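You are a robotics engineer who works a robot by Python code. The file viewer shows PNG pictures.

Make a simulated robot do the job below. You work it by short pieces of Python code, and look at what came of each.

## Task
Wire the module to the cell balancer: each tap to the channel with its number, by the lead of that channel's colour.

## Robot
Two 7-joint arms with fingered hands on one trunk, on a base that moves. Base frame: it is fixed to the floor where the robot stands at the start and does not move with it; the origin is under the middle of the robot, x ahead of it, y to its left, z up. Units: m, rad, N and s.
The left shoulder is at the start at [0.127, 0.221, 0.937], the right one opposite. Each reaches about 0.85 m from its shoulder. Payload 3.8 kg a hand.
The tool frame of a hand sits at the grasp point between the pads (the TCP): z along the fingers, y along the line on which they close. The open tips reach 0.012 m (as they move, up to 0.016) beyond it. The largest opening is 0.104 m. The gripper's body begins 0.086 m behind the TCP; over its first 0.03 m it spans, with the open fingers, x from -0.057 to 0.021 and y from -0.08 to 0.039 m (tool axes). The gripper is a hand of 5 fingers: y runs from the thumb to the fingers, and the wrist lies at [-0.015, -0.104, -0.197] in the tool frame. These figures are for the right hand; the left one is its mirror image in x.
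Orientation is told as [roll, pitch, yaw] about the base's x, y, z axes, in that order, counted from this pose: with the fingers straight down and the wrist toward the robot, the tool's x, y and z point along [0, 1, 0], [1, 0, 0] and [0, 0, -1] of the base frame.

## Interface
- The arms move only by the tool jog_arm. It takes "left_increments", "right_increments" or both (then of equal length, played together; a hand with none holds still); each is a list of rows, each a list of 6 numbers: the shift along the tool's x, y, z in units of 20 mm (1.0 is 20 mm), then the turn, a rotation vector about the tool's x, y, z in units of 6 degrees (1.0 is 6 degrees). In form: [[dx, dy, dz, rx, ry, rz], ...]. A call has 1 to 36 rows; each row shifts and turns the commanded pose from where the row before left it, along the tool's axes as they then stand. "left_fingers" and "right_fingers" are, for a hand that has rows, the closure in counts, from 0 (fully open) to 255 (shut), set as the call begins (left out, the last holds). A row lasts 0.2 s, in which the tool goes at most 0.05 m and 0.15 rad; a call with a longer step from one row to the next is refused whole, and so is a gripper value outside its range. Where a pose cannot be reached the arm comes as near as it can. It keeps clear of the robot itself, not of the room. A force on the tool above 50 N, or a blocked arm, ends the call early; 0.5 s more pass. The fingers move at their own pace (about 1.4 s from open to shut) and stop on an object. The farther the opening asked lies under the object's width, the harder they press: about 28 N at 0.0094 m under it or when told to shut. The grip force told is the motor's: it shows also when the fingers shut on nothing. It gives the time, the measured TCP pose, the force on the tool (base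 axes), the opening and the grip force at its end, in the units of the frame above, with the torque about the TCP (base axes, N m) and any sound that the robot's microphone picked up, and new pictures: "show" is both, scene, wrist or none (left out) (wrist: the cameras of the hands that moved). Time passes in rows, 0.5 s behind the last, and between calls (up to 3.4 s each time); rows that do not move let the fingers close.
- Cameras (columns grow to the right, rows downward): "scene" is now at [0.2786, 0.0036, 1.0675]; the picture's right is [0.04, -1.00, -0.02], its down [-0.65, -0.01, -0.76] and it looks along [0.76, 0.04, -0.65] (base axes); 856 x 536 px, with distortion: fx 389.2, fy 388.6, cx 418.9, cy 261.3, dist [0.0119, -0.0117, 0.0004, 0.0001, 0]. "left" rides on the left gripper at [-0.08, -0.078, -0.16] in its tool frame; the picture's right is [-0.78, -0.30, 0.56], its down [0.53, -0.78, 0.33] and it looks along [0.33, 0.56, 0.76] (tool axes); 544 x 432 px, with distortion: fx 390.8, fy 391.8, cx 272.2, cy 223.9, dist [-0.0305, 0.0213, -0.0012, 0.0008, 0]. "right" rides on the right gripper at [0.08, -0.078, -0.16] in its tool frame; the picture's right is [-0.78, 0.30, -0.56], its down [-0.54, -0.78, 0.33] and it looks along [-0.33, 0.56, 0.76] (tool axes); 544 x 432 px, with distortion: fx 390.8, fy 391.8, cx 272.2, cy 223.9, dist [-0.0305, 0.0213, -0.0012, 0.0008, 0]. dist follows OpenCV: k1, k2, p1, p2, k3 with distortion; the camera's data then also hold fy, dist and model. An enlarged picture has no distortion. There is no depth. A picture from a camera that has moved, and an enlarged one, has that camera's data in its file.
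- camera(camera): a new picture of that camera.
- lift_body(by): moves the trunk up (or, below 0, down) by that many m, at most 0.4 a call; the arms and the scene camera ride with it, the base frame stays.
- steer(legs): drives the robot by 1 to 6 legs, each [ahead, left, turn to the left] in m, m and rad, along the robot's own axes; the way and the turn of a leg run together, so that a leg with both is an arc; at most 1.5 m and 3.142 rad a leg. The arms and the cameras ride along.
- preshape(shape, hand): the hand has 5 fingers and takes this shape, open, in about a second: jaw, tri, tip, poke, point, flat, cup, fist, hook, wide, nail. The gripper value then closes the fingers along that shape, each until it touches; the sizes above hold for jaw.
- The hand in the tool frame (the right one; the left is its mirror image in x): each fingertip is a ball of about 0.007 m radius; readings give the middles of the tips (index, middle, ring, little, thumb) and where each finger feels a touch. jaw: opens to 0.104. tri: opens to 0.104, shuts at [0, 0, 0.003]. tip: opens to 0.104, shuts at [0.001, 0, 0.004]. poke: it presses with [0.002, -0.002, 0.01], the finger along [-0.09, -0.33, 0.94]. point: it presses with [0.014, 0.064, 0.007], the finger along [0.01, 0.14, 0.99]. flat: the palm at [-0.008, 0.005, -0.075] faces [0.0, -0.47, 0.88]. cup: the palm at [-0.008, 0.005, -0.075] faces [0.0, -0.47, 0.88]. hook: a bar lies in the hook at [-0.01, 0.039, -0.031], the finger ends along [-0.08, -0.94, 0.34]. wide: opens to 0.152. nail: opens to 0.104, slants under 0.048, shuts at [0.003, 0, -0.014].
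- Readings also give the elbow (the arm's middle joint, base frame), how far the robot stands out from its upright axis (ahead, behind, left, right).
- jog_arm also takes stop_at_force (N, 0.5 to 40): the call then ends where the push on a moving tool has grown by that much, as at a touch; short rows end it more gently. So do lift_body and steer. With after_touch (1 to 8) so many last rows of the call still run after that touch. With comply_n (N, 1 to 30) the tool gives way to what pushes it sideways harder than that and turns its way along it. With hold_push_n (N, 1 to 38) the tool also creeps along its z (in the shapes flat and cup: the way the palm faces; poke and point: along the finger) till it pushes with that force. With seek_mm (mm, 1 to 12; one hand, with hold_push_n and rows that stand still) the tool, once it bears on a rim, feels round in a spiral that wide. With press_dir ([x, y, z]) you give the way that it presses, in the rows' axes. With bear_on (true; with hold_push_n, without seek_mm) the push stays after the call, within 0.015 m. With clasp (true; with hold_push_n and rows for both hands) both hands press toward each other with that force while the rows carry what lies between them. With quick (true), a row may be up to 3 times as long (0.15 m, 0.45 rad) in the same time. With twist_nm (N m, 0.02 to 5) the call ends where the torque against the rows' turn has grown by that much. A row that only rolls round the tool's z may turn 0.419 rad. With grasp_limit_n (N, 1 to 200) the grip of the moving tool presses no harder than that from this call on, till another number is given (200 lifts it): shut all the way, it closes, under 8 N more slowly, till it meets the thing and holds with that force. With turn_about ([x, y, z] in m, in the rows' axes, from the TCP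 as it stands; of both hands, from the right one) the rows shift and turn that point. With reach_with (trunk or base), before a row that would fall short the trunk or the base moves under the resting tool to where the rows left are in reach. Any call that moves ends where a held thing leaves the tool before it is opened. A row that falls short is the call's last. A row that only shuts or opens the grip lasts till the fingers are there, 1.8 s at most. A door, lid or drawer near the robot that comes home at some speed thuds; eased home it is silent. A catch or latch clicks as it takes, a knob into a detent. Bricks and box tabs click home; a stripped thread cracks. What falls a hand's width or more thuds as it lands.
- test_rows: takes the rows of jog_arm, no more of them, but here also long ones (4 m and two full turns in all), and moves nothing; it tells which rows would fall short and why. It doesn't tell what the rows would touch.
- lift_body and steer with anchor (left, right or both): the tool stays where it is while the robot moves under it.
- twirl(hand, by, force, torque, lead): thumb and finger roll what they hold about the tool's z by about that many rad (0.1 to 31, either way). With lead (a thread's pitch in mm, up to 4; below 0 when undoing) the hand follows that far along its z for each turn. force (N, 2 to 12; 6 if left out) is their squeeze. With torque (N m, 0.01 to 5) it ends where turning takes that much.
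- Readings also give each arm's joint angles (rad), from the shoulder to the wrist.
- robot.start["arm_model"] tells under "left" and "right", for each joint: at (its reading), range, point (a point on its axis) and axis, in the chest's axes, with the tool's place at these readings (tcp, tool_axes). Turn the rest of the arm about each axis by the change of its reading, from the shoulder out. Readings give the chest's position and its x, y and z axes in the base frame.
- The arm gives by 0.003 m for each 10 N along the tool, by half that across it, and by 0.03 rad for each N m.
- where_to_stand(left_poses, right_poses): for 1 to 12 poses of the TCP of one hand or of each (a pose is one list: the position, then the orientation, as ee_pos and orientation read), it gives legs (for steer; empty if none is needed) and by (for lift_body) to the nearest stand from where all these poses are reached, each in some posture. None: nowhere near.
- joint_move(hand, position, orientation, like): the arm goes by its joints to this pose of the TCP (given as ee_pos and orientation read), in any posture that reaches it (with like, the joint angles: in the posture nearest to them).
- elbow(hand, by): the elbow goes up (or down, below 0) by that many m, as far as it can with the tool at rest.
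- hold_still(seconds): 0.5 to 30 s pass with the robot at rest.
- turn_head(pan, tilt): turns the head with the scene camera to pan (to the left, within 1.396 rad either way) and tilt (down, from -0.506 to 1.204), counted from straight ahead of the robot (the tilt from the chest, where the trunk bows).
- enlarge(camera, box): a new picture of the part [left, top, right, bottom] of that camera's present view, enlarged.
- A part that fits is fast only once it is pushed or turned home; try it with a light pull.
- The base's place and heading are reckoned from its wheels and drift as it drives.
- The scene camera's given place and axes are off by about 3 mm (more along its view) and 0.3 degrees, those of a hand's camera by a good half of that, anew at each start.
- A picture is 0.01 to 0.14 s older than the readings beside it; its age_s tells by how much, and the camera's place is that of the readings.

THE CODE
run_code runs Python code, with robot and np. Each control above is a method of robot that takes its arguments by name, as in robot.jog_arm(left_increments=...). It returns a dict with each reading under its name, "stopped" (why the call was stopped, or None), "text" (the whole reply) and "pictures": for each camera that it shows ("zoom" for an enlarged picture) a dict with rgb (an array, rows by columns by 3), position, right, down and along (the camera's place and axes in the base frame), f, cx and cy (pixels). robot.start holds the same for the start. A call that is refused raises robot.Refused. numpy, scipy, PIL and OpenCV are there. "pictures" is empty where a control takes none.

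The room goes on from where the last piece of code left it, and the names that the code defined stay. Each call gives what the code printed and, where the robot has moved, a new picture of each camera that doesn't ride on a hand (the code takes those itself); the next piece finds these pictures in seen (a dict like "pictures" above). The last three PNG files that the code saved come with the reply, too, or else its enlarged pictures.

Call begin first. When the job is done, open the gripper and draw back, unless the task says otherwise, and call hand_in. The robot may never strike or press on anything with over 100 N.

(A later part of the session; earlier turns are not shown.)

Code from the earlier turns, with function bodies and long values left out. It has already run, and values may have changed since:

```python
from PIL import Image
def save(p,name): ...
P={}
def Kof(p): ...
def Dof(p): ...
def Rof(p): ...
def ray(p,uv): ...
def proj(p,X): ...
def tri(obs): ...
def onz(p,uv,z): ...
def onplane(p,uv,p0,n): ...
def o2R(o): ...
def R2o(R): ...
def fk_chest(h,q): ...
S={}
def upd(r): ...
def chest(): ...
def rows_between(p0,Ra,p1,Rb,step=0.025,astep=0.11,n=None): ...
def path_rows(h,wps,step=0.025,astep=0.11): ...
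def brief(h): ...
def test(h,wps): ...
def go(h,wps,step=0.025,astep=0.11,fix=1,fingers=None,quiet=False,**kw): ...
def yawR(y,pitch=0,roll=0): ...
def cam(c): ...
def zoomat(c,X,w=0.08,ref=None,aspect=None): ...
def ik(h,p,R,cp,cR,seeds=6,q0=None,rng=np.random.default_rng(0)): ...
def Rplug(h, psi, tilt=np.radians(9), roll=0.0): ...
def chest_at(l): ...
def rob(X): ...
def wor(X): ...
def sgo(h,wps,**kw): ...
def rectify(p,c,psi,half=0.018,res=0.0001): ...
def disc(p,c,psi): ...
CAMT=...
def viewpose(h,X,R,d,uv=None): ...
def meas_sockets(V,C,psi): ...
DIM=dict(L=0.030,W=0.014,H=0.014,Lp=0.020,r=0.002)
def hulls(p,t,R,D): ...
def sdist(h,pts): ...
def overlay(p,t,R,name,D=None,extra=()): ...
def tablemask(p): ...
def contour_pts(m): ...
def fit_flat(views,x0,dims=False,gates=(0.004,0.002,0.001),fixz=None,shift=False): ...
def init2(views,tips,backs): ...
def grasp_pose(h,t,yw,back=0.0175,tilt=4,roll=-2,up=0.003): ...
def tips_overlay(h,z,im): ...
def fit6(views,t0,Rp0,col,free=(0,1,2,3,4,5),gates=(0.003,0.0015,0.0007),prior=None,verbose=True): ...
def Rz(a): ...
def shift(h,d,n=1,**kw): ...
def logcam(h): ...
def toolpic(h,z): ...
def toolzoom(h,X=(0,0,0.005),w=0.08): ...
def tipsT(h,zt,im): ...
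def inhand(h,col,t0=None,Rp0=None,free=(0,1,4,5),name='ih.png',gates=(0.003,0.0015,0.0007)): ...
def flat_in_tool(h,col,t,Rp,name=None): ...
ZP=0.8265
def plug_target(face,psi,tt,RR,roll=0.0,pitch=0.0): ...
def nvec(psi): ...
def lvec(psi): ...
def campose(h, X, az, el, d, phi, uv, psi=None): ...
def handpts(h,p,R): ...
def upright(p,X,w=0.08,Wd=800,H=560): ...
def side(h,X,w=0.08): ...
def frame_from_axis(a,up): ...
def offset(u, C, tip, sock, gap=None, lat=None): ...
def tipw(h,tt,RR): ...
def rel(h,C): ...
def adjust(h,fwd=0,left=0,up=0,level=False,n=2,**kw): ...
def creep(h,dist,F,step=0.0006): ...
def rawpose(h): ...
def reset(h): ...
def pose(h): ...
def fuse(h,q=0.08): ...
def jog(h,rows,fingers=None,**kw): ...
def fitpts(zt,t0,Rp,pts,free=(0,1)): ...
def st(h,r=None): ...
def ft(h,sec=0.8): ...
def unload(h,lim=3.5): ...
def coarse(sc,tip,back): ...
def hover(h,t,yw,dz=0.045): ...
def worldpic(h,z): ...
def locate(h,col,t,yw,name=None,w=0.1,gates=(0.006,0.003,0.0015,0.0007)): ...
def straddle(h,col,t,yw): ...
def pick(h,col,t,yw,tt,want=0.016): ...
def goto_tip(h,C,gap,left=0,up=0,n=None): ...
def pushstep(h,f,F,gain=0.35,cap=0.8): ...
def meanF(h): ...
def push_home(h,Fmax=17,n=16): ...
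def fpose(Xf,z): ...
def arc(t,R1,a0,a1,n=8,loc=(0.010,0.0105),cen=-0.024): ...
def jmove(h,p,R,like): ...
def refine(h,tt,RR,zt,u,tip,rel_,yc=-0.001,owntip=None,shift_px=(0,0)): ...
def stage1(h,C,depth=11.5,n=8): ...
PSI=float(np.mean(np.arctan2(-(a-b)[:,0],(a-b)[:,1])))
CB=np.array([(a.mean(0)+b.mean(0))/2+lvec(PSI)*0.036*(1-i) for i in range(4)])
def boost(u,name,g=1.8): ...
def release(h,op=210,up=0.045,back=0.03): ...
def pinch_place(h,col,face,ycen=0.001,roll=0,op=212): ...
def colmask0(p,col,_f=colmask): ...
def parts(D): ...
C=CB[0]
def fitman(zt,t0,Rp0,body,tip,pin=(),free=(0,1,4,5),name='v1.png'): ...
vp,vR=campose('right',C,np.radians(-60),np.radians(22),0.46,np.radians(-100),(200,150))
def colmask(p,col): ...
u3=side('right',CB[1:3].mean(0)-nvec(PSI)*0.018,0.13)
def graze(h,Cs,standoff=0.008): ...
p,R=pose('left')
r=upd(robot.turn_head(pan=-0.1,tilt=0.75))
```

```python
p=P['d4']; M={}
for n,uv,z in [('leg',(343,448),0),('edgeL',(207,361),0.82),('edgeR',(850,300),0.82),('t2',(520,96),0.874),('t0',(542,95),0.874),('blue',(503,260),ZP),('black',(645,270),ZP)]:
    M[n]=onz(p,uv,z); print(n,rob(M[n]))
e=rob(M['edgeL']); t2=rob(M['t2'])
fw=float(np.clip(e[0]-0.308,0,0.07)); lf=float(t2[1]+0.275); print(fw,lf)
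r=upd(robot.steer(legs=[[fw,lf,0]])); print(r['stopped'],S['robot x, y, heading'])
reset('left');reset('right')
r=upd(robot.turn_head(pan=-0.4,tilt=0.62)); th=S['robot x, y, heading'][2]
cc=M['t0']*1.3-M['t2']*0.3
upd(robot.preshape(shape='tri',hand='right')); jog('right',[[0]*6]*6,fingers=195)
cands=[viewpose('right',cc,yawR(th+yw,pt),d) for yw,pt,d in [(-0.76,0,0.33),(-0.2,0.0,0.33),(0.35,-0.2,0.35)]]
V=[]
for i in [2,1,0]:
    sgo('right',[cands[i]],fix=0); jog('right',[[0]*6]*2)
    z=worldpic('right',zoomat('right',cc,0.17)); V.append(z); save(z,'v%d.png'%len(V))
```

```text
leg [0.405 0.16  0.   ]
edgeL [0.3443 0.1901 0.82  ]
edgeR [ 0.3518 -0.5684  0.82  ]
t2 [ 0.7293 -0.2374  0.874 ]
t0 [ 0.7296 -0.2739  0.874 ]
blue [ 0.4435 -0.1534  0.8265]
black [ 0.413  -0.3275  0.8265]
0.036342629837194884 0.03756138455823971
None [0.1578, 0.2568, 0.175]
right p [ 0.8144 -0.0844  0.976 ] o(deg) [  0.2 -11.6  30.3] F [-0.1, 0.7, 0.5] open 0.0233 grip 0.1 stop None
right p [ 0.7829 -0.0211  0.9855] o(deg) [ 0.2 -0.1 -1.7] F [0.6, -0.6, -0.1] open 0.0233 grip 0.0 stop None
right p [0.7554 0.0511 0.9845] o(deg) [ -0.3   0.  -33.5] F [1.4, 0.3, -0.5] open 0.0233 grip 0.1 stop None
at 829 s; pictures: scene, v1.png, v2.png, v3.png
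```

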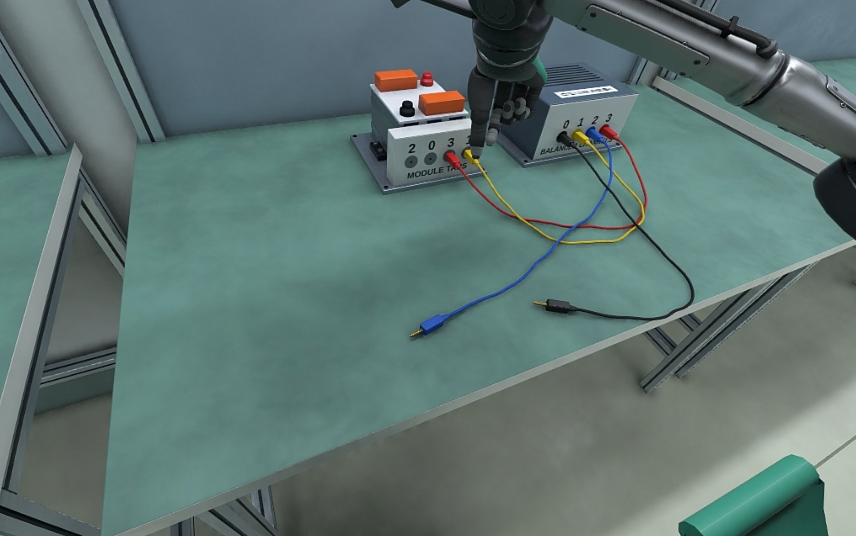

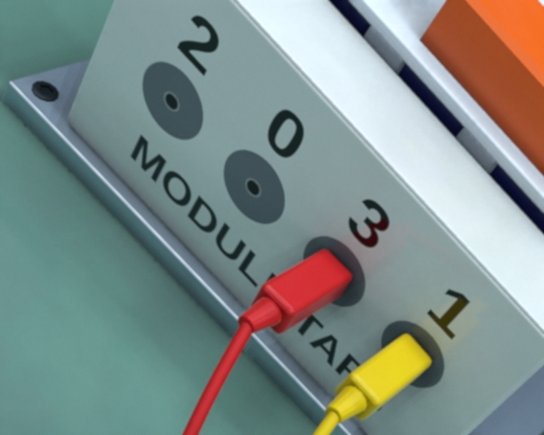

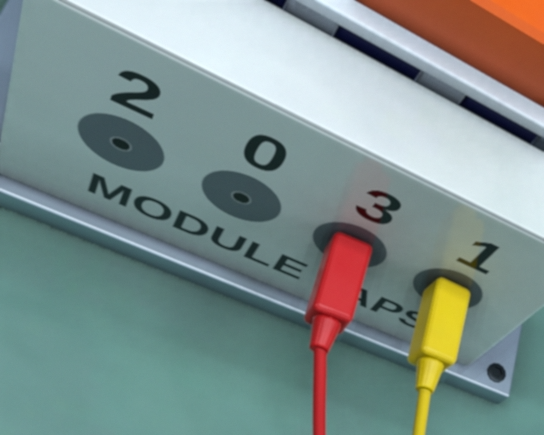

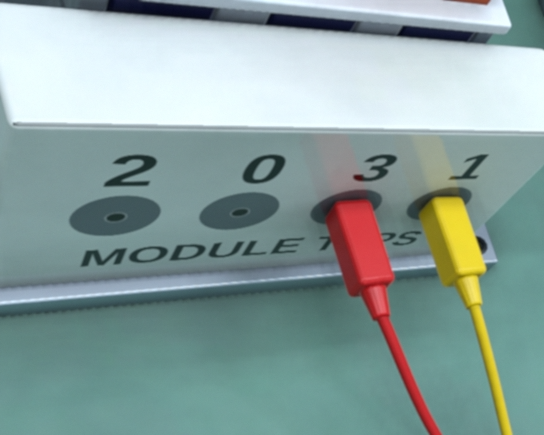

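```python
a=np.array([onz(V[i],uv,0.8737) for i,uv in enumerate([(171,101),(121,144),(116,217)])]); b=np.array([onz(V[i],uv,0.8737) for i,uv in enumerate([(253,187),(241,198),(239,212)])])
print(a,b,np.arctan2(-(a-b)[:,0],(a-b)[:,1]))
d=onz(V[2],(20,124),0.925)-onz(V[2],(535,131),0.925); print('edge psi',np.arctan2(-d[0],d[1]))
Tm=meas_sockets(V,np.array([a.mean(0),b.mean(0)]),0.185)
PSI=float((np.mean(np.arctan2(-(a-b)[:,0],(a-b)[:,1]))+np.arctan2(-d[0],d[1]))/2); print(PSI)
mid=(a.mean(0)+b.mean(0))/2; TM=np.array([mid+lvec(PSI)*0.036*(0.5-i) for i in range(4)]); print(TM)
t,yw=coarse(seen['scene'],(410,337),(447,316)); print(t,np.degrees(yw),rob(t)); t=t+[0.004,0,0]
hp,hR=hover('right',t,yw)
sgo('right',[(hp+[0.04,0,0.06],hR),(hp,hR)],fix=0,fingers=195); print(S['right_joint angles'],S['right_elbow'])
t,yw=locate('right','blue',t,yw,'v2.png'); print(np.degrees(yw))
```

```text
[[0.8865 0.1105 0.8737]
 [0.8865 0.1095 0.8737]
 [0.8873 0.1092 0.8737]] [[0.8938 0.0754 0.8737]
 [0.8934 0.0743 0.8737]
 [0.8943 0.0742 0.8737]] [0.2036 0.1948 0.196 ]
edge psi 0.19801073868144514
[0.8864 0.1097 0.8747] [0.3822 0.2562 0.5597] [11.9176 11.9008 11.8079]
[0.8933 0.0745 0.8749] [0.3779 0.2249 0.5235] [11.9068 11.9081 11.8345]
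psi 0.1917126339061978 pitch 0.03585956123152553
0.19806115979920025
[[0.8868 0.1098 0.8737]
 [0.8938 0.0745 0.8737]
 [0.9009 0.0392 0.8737]
 [0.908  0.0039 0.8737]]
[0.5846 0.1572 0.8265] 113.12750176141874 [ 0.4032 -0.1719  0.8265]
right p [0.5949 0.1441 0.8761] o(deg) [ 1.   0.1 23.3] F [-1.1, 0.1, 0.4] open 0.0233 grip 0.0 stop None
[1.503, 1.414, -1.421, 2.51, 0.942, -1.131, 0.993] [0.3818, -0.2162, 1.0875]
fit6 [0.5855 0.1544 0.8265] axis [-0.3825  0.924   0.    ] rms 0.178 193
112.48592808236572
at 832 s; pictures: scene, v2.png
```

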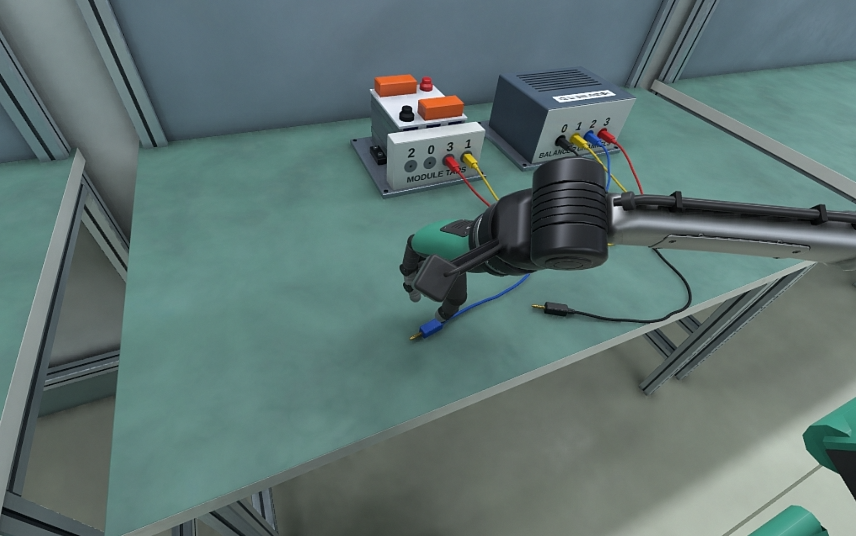

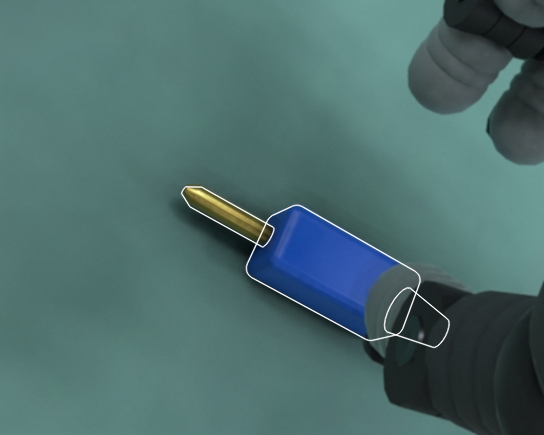

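```python
r=upd(robot.lift_body(by=0.07,anchor='both')); reset('left'); reset('right'); print(r['stopped'],S['right_joint angles']); jog('right',[[0]*6]*2)
t,yw=locate('right','blue',t,yw,'v2.png')
t,yw,tt,RR=straddle('right','blue',t,yw); print(S['right_joint angles'])
assert abs(tt[0]-0.0155)<0.003 and abs(tt[1]+0.0015)<0.003 and abs(RR[1,0])<0.06
tt,RR,zt=pick('right','blue',t,yw,tt,want=0.0165); print(S['right_joint angles'])
```

```text
None [1.504, 1.412, -1.419, 2.508, 0.944, -1.133, 0.993]
fit6 [0.5852 0.1546 0.8265] axis [-0.3862  0.9224  0.    ] rms 0.199 191
fit6 [0.5844 0.1554 0.8265] axis [-0.3806  0.9247  0.    ] rms 0.205 243
right p [0.5913 0.1414 0.837 ] o(deg) [ 1.1  0.2 22.2] F [0.0, -0.7, -0.1] open 0.0233 grip 0.1 stop None
flat in tool: face [14.9 -1.4 10.8] axis [ 1.    -0.005  0.018]
[1.41, 1.408, -1.475, 2.501, 0.789, -1.08, 1.059]
[0.5926 0.1415 0.8315] [None, [-0.012, 0.015, 0.0119], None, None, [0.004, -0.0218, 0.0115]]
[0.5921 0.1417 0.8314] [-1.1, 1.0, 5.3] [[0.0038, 0.0185, 0.0115], [-0.013, 0.0144, 0.0124], None, None, [0.0027, -0.0211, 0.0114]]
[0.5925 0.141  0.8317] 0.0071 6.0 [[0.0082, 0.008, 0.0071], [-0.0095, 0.0059, 0.0046], None, None, [-0.0003, -0.0079, 0.0035]]
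flat in tool: face [15.  -1.7  5.8] axis [ 0.998 -0.058  0.019]
['right hand out of reach, approached as far as the arm can: row 5 (row 5: joint 4 at its end (1 is at the shoulder); short by 0.007 m and 0.0 rad)']
right p [0.5945 0.1405 0.8645] o(deg) [ 1.1  0.2 22.2] F [0.4, -0.4, -0.2] open 0.0071 grip 5.9 stop None
[[0.009, 0.0066, 0.0034], [-0.0094, 0.0063, 0.0034], None, None, [-0.0001, -0.0072, 0.0031]]
in hand: face [14.4 -1.   6.2] tip [32.3 -2.1  5.1] axis [ 0.996 -0.062 -0.059]
[1.449, 1.424, -1.41, 2.513, 0.895, -1.117, 1.016]
at 847 s; pictures: scene, v2.png, v0.png, v1.png
```

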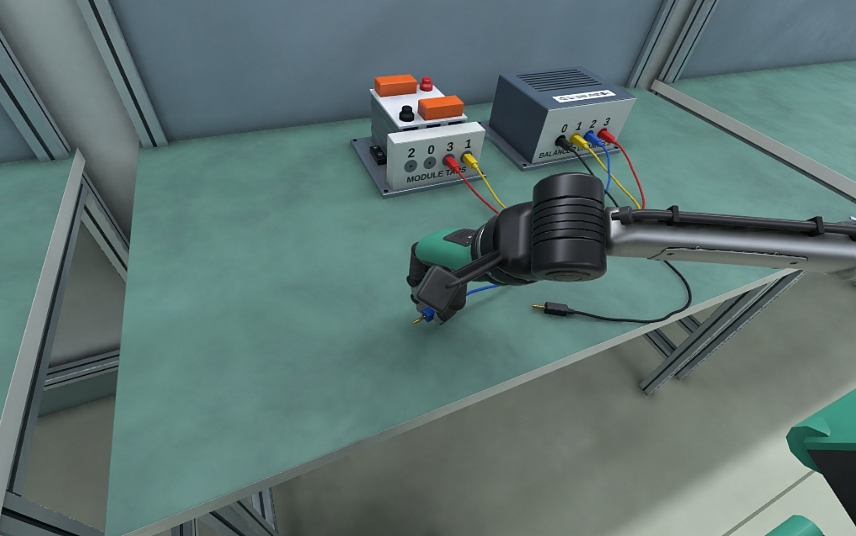

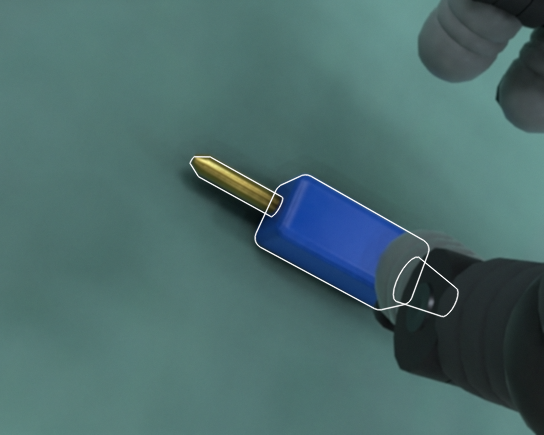

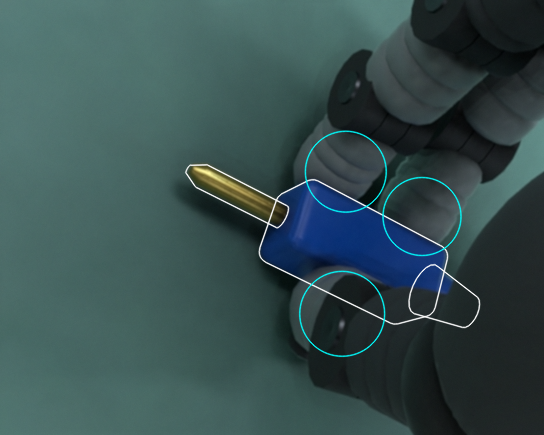

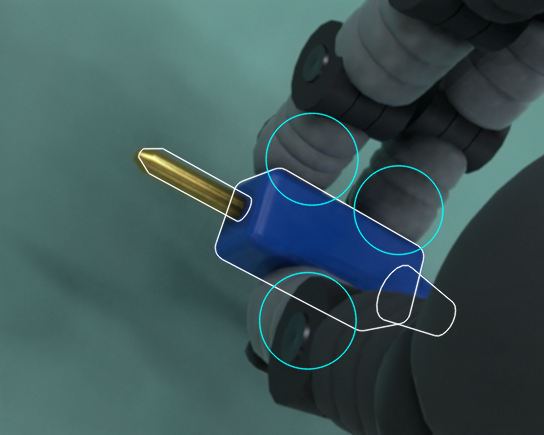

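```python
print(S['trunk travel left (down, up)'])
C=TM[0]
r=sgo('right',[(np.array([0.66,0.13,0.885]),yawR(0.1))],step=0.012,astep=0.05,fix=0); reset('right'); jog('right',[[0]*6]*2)
tp,tR=plug_target(C-nvec(PSI)*(0.018+0.035),PSI,tt,RR); print(tp)
wps=[(np.array([0.73,0.11,0.895]),yawR(-0.6)),(tp-nvec(PSI)*0.03+[0,0,0.012],tR),(tp,tR)]
sgo('right',wps,step=0.012,astep=0.06,fix=0)
print(S['right_joint angles'],S['right_elbow'])
if abs(S['right_joint angles'][5])>1.9:
    r=upd(robot.elbow(hand='right',by=0.06)); print(S['right_joint angles'],S['right_elbow'],r['stopped']); fuse('right',0.5)
upd(robot.preshape(shape='fist',hand='left'))
vpL,vRL=campose('left',C,np.radians(60),np.radians(21),0.44,np.radians(100),(344,150))
sgo('left',[(vpL+[-0.06,0.12,0.12],vRL),(vpL,vRL)],fix=0); print(S['left_joint angles'],S['left_elbow'])
jog('right',[[0]*6]*2)
tt,RR,zt=inhand('right','blue',tt,RR,name='v1.png')
u1=side('left',C-nvec(PSI)*0.045,0.12); 
p,R=pose('right'); overlay(u1,p+R@tt,R@RR,'v2.png',extra=TM); boost(u1,'v0.png',1.4); print(proj(u1,C))
```

```text
[-0.184, 0.273]
right p [0.6599 0.1303 0.8845] o(deg) [-0.1  0.2  5.6] F [0.9, -1.1, -0.1] open 0.0071 grip 6.1 stop None
[0.8211 0.0965 0.8807]
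right p [0.8213 0.097  0.8809] o(deg) [ -3.4   0.2 -81.8] F [0.0, 0.5, -0.7] open 0.0046 grip 6.3 stop None
[1.765, 0.468, -1.653, 1.068, 1.103, -1.911, 2.108] [0.5471, -0.0083, 1.1013]
[2.03, 0.386, -2.164, 1.073, 1.532, -1.691, 2.169] [0.5443, 0.0117, 1.1591] None
left p [0.7718 0.3463 0.9397] o(deg) [  8.3 -28.8 -60.8] F [0.4, -0.4, 0.0] open 0.0003 grip 0.0 stop None
[1.682, 0.691, -1.56, 1.546, 2.072, -0.443, -0.763] [0.392, 0.6888, 1.0793]
in hand: face [14.2 -1.6  6.2] tip [32.1 -2.8  5.3] axis [ 0.996 -0.069 -0.049]
[137.3767 235.5856]
at 864 s; pictures: scene, v1.png, v2.png, v0.png
```

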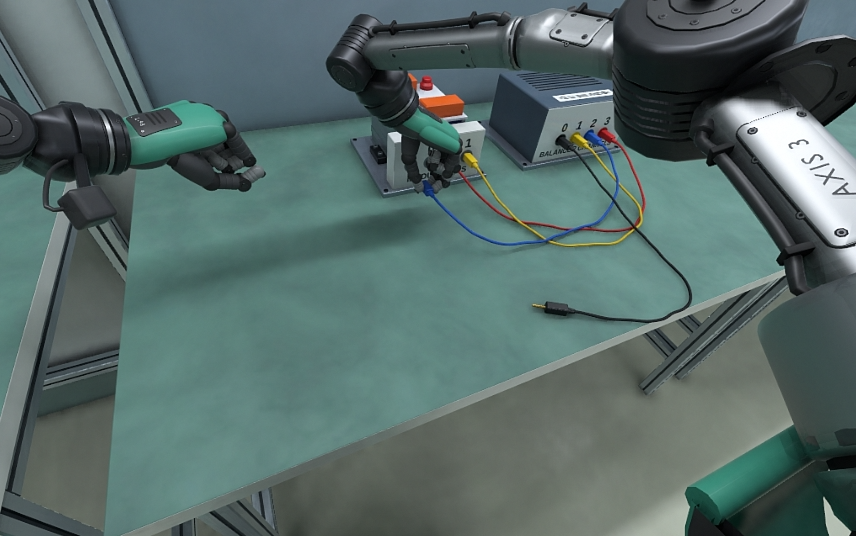

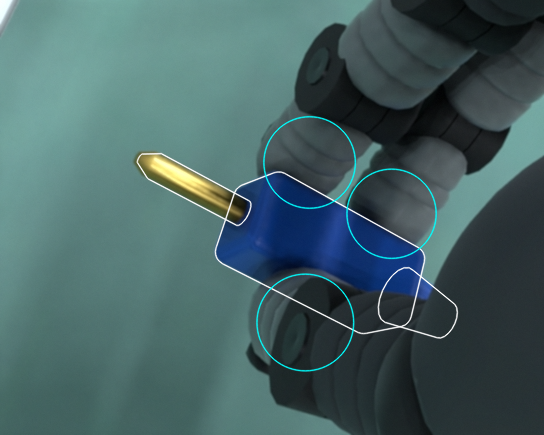

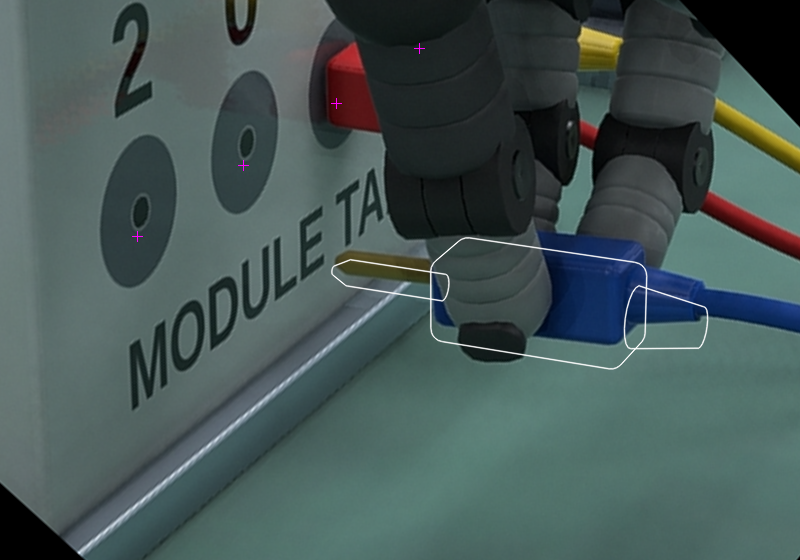

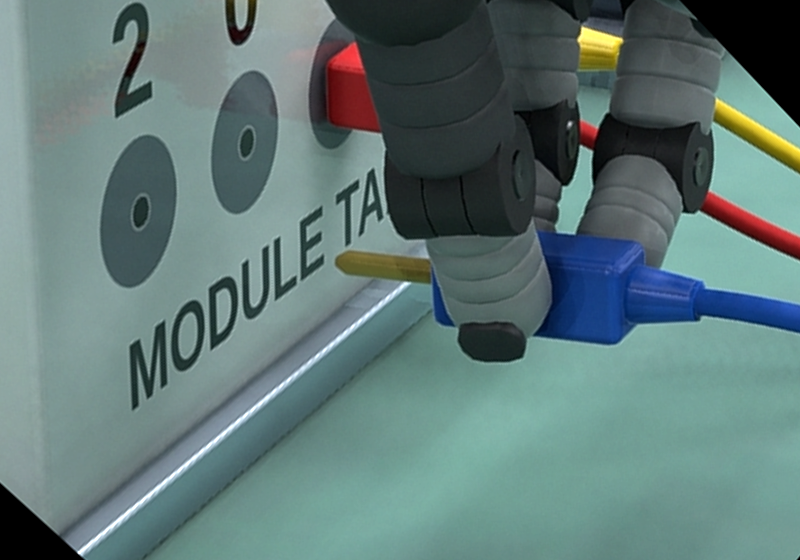

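```python
tt,RR=refine('right',tt,RR,zt,u1,(335,262),(701,300),yc=-0.0002,owntip=(134,160),shift_px=(4,-18))
print(offset(u1,C,(335,262),(141,211),lat=0)); rel('right',C)
goto_tip('right',C,15); rel('right',C)
goto_tip('right',C,6); rel('right',C)
u2=side('left',C-nvec(PSI)*0.005,0.045); boost(u2,'v0.png',2.0); print(S['right_joint angles'])
```

```text
refined face [14.5 -1.7  6.8] axis [ 0.998 -0.063  0.004] res [-0.5 -0.2  0.8 -0.1 -0.1 -0.2  0.  -0.  -0.7  0.9] | world yaw 0.4 pitch -3.5
[33.5252 -0.     -3.0923]
model: gap 34.3 left 1.3 up -1.2  yaw 0.4 pitch -3.5 F(fwd,left,up) [ 0.   0.2 -1.2] open 0.0072 | 
model: gap 15.3 left 0.2 up -0.4  yaw 0.1 pitch -0.2 F(fwd,left,up) [0.4 0.1 0.3] open 0.0072 | 
model: gap 6.8 left -0.5 up -0.3  yaw -0.2 pitch -0.0 F(fwd,left,up) [ 0.4 -0.8  0.3] open 0.0072 | 
[1.995, 0.335, -2.149, 0.949, 1.501, -1.655, 2.154]
at 865 s; pictures: scene, v0.png
```

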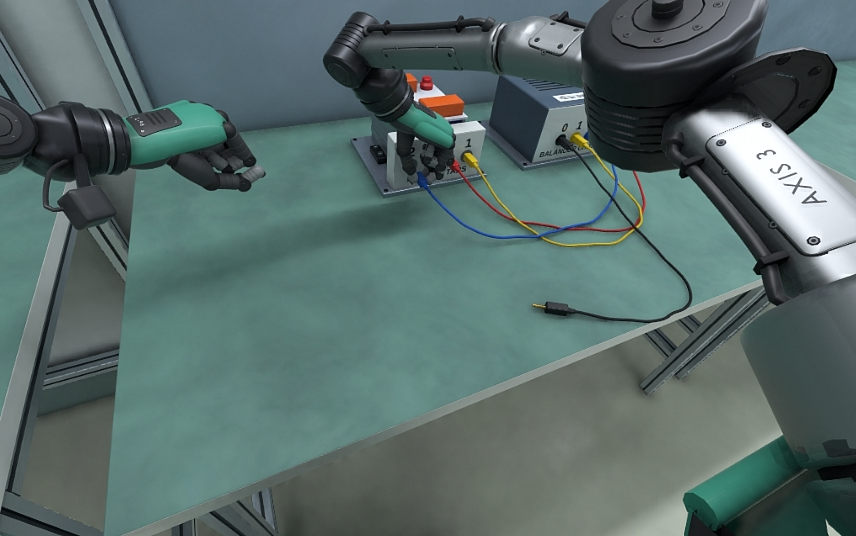

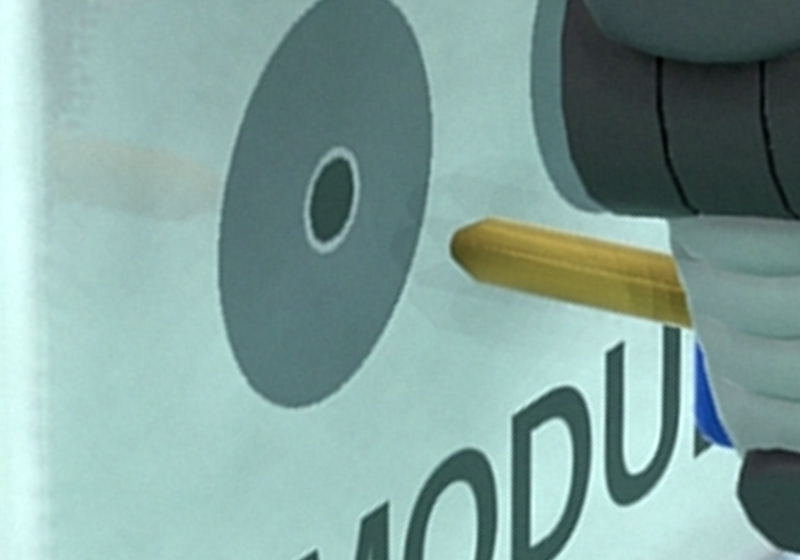

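```python
adjust('right',fwd=3.5,left=0.3,up=1.4); rel('right',C)
u2=side('left',C-nvec(PSI)*0.005,0.045); boost(u2,'v0.png',2.0)
```

```text
model: gap 3.2 left -0.2 up 1.1  yaw -0.2 pitch 0.0 F(fwd,left,up) [ 0.4  0.2 -0.2] open 0.0072 |
at 866 s; pictures: scene, v0.png
```

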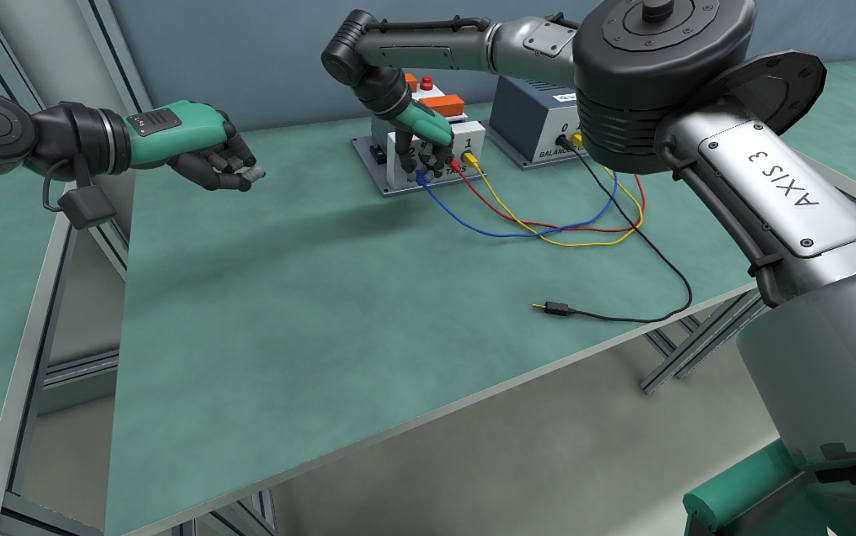

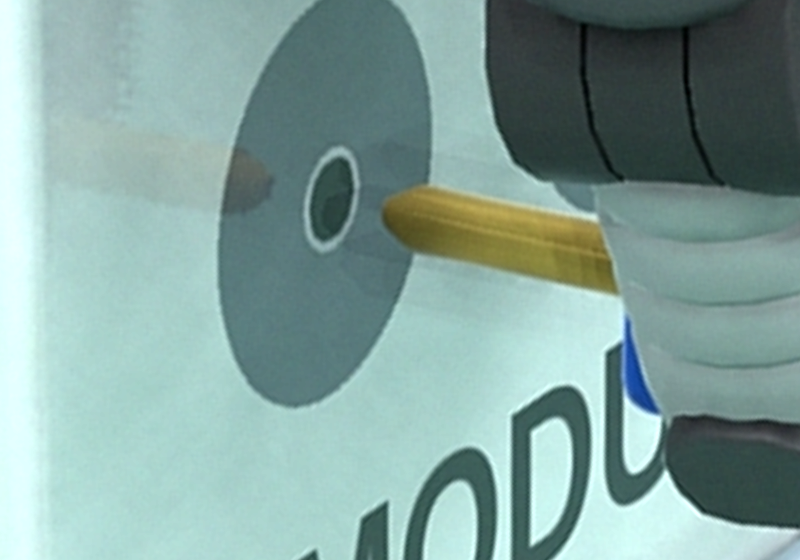

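```python
adjust('right',left=-0.3)
r=creep('right',0.009,2.5); rel('right',C)
u3=side('left',C-nvec(PSI)*0.02,0.08); boost(u3,'v0.png',1.4)
p,R=pose('right'); d=(p+R@(tt+RR[:,0]*0.018)-C)@nvec(PSI)*1000
if d>3 and not r['stopped']:
    stage1('right',C,depth=11.2)
    u3=side('left',C-nvec(PSI)*0.02,0.08); boost(u3,'v1.png',1.4)
```

```text
model: gap -6.1 left -0.7 up 0.6  yaw -0.3 pitch 0.1 F(fwd,left,up) [ 0.5  0.3 -0.2] open 0.0072 | 
[-2.6 -0.   0. ] 5.7 0.0057 
[-3.9  0.   0.4] 7.5 0.0047 
[-2.6 -0.3  0.3] 10.7 0.0046 
[-2.5  0.3  0.2] 11.6 0.0046 
[[0.0092, 0.0056, 0.0059], [-0.0097, 0.0059, 0.0036], None, None, [0.0, -0.0085, 0.0044]]
at 877 s; pictures: scene, v0.png, v1.png
```

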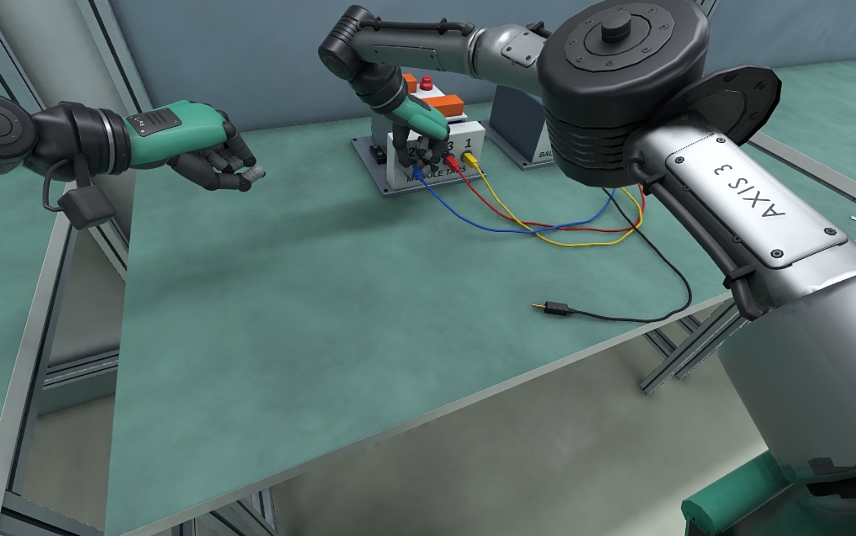

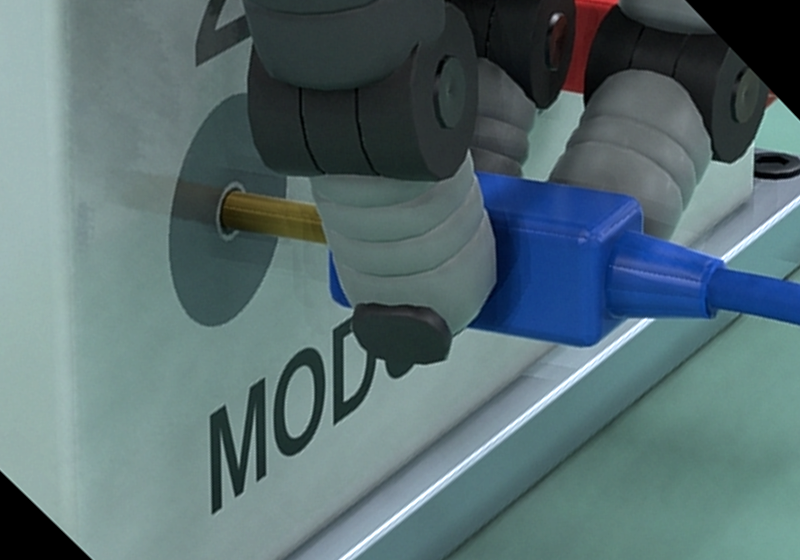

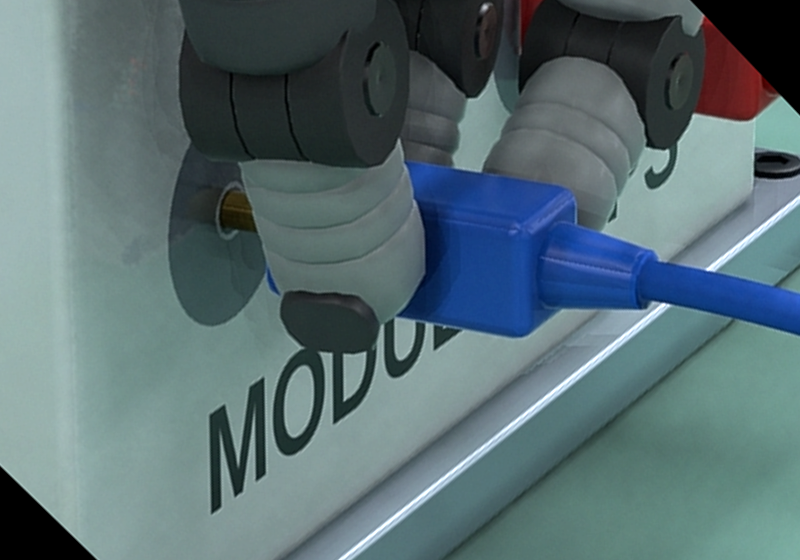

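```python
p,R=pose('right'); face=p+R@tt-nvec(PSI)*0.0012; print(Rz(PSI).T@(face-C)*1000); face[2]=0.874
release('right',op=208)
f2=pinch_place('right','blue',face,ycen=0.0,roll=0,op=208)
u3=side('left',C-nvec(PSI)*0.028,0.08); boost(u3,'v2.png',1.3)
```

```text
[-7.8419 -1.0617  0.8522]
tcp [0.866  0.1037 0.881 ] F(fwd,left,up) [-0.3 -0.  -0.4] open 0.0181 grip 0.2 |  
   touch None
fit6 [0.8795 0.1079 0.874 ] axis [0.9711 0.2388 0.    ] rms 0.313 340
  moved [0.3069 0.5903 0.    ] yaw 2.5
fit6 [0.8795 0.1074 0.874 ] axis [0.9705 0.2411 0.    ] rms 0.295 337
  moved [0.2351 0.0596 0.    ] yaw 2.6
at 890 s; pictures: scene, v0.png, v1.png, v2.png
```

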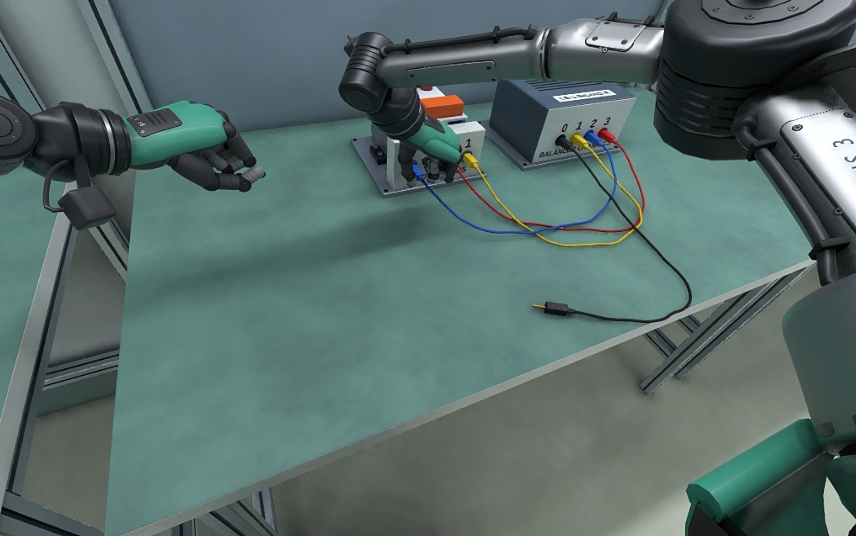

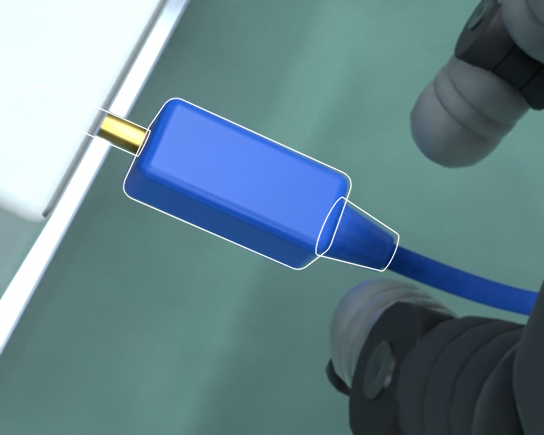

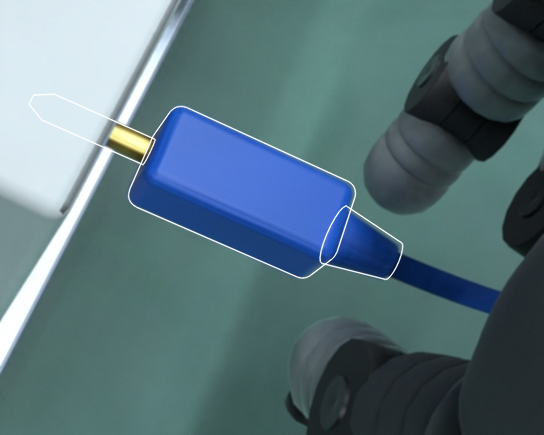

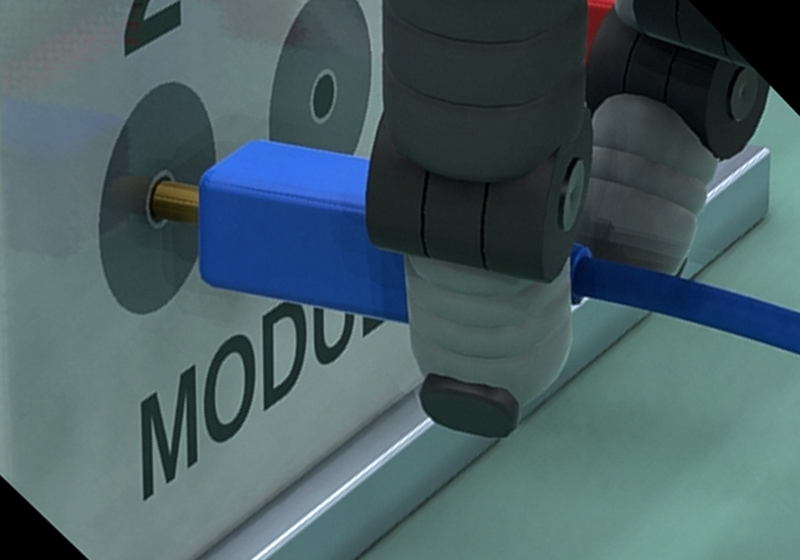

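```python
push_home('right',n=26)
u3=side('left',C-nvec(PSI)*0.015,0.07); boost(u3,'v2.png',1.3)
```

```text
tcp [0.8402 0.0988 0.8776] F(fwd,left,up) [-1.8 -0.4  1.3] open 0.0 grip 8.3 |  
   touch [[0.0021, 0.0001, 0.0051], None, None, None, [0.001, -0.0054, 0.0051]]
[-3.  -0.4  0.8] [0.5 0.1 0.2] 
[-4.9 -0.7  0.9] [2.1 0.8 2.5] 
[-7.3 -0.7  1.9] [ 1.9 -0.8  0.7] 
[-8.9 -0.9  0.7] [ 5.7 -0.   2.7] 
[-8.6 -0.6  0.9] [ 6.1 -1.6  2.5] 
[-11.2  -0.1   1. ] [ 7.1 -2.4  3.5] 
[-11.3  -0.8   1.2] [ 7.5 -1.   3.7] 
[-12.   -0.4   1.2] [ 7.9 -1.4  4. ] 
[-9.2  0.6  0.3] [10.5 -1.7  2.8] 
[-9.1 -0.1  0.7] [12.  -2.6  3.2] 
[-9.5 -0.3  1.1] [12.1 -2.4  3.1] 
[-12.6  -0.7  -0.1] [12.4 -0.6  5.3] 
[-14.1   0.1   1. ] [12.6 -0.7  5.1] 
[-14.5  -1.   -0.1] [12.7 -0.3  5.5] 
[-19.7  -0.   -0.4] [13.7 -0.5  5.6] 
[-20.1  -0.1  -0.1] [13.7 -0.5  5.6] 
[[0.003, 0.003, 0.0035], None, None, None, [-0.0028, -0.004, 0.0051]]
at 920 s; pictures: scene, v2.png
```

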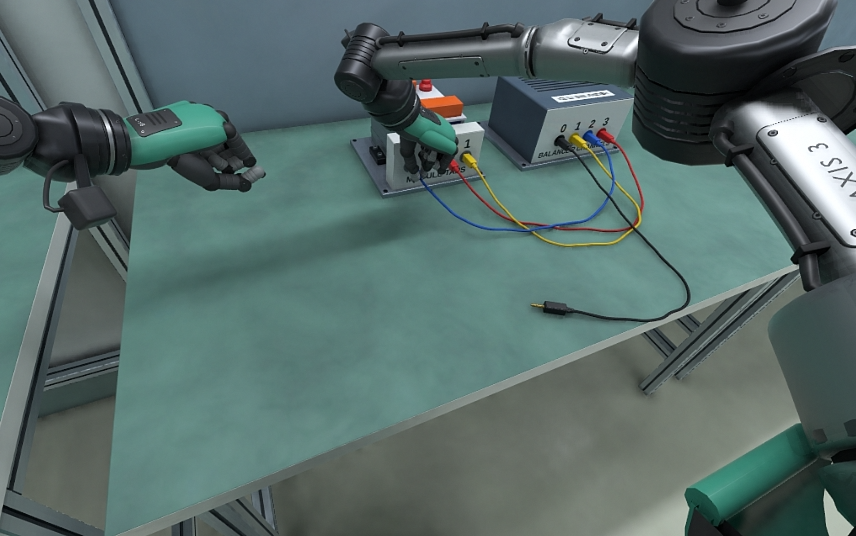

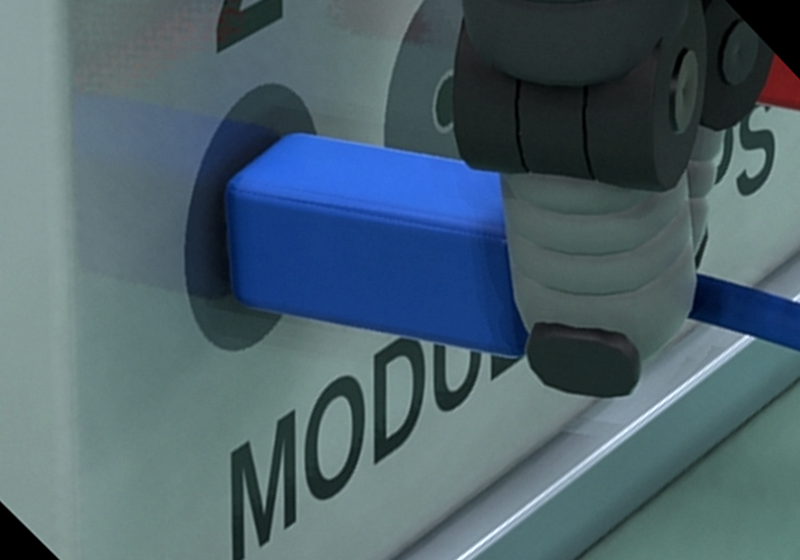

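```python
release('right',op=212,up=0.05,back=0.01)
u3=side('left',TM[1]-nvec(PSI)*0.02,0.13); boost(u3,'v0.png',1.3)
p,R=pose('right')
sgo('right',[(p-nvec(PSI)*0.06+[0,0,0.02],R),(np.array([0.70,0.0,0.95]),yawR(-0.3))],fix=0)
upd(robot.preshape(shape='tri',hand='right'))
sgo('left',[(vpL+[-0.05,0.08,0.05],vRL)],fix=0)
t,yw=coarse(seen['scene'],(531,305),(574,311)); print(t,np.degrees(yw),rob(t)); t=t+[0.002,-0.001,0]
r=upd(robot.lift_body(by=0.07)); reset('left'); reset('right'); print(r['stopped'],S['trunk travel left (down, up)']); jog('right',[[0]*6]*2,fingers=195)
hp,hR=hover('right',t,yw)
sgo('right',[(hp+[0.03,0,0.05],hR),(hp,hR)],fix=0,fingers=195); print(S['right_joint angles'],S['right_elbow'])
z=worldpic('right',zoomat('right',t,0.1)); boost(z,'v1.png',1.5); Image.fromarray(colmask(z,'black')*255).save('v2.png')
```

```text
tcp [0.8489 0.0992 0.8817] F(fwd,left,up) [0.1 0.5 0. ] open 0.0168 grip 0.2 |  
   touch None
right p [ 0.7001 -0.      0.9505] o(deg) [ -0.2   0.1 -17.2] F [-0.2, 0.0, 0.1] open 0.0168 grip 0.0 stop None
left p [0.722  0.4267 0.9912] o(deg) [  8.8 -28.6 -61.5] F [-0.5, -0.4, 0.8] open 0.0003 grip 0.1 stop None
[ 0.5959 -0.0182  0.8265] 70.60026300418468 [ 0.3838 -0.3466  0.8265]
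None [-0.254, 0.203]
right p [ 0.5922 -0.0328  0.877 ] o(deg) [  0.9  -0.1 -19.1] F [-0.4, -0.1, 0.8] open 0.0236 grip 0.1 stop None
[1.03, 1.71, -1.351, 2.412, 0.607, -1.105, 1.555] [0.2797, -0.2438, 1.1906]
at 940 s; pictures: scene, v0.png, v1.png, v2.png
```

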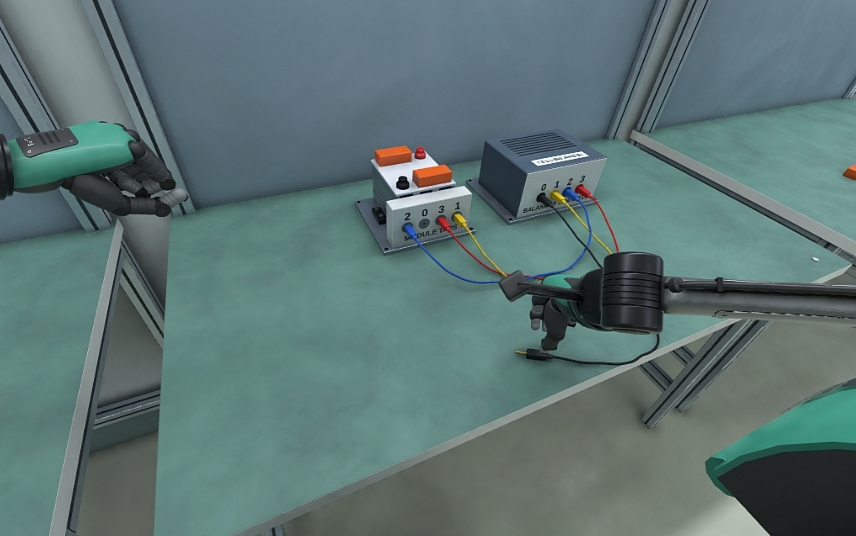

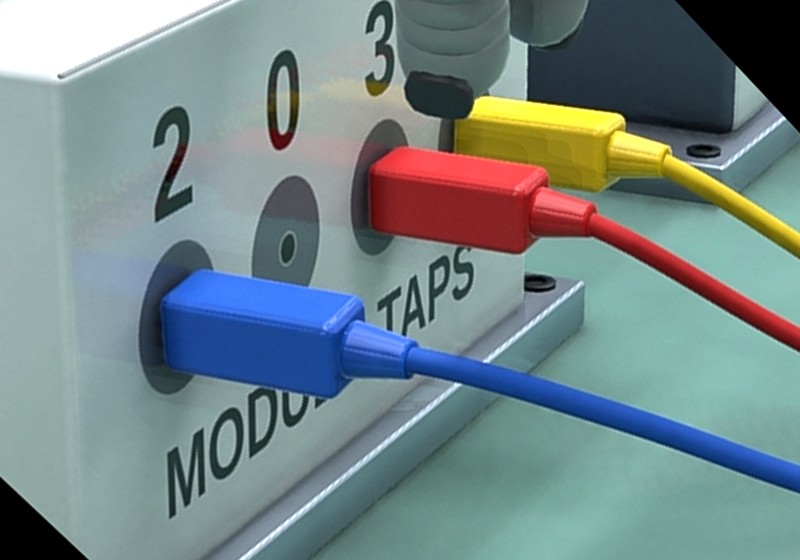

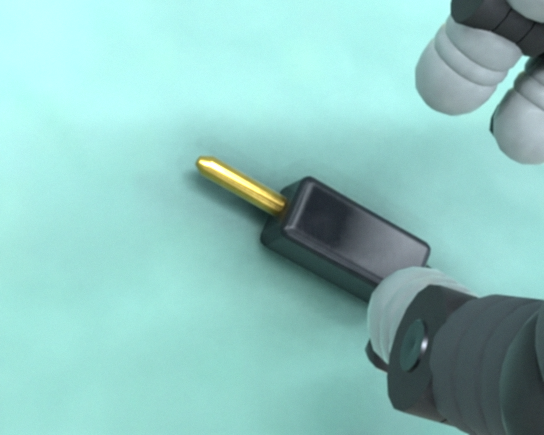

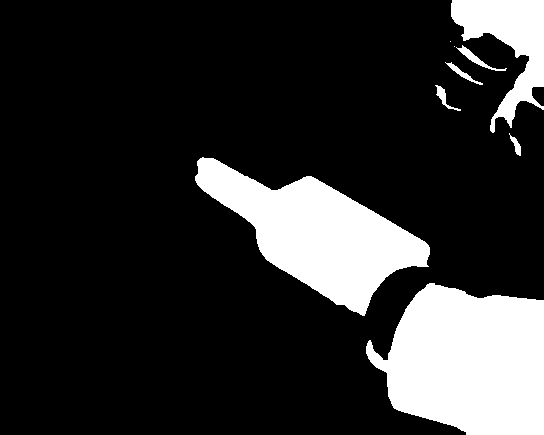

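```python
DARK=0.0; BLK=130; DIM['top']=True
t,yw=locate('right','black',t,yw,'v2.png'); print(np.degrees(yw))
t,yw,tt,RR=straddle('right','black',t,yw); print(S['right_joint angles'],np.degrees(yw))
```

```text
fit6 [ 0.5985 -0.0215  0.8265] axis [0.3697 0.9292 0.    ] rms 0.294 170
68.30277352380753
fit6 [ 0.5966 -0.0209  0.8265] axis [0.3693 0.9293 0.    ] rms 0.309 231
right p [ 0.5921 -0.0358  0.8374] o(deg) [  1.3   0.  -21.8] F [-0.5, 0.0, 1.1] open 0.0236 grip 0.1 stop None
flat in tool: face [16.3 -1.3 11.2] axis [ 1.    -0.009  0.02 ]
[0.967, 1.642, -1.407, 2.346, 0.487, -1.087, 1.67] 68.32453467427007
at 942 s; pictures: scene, v2.png, v0.png, v1.png
```

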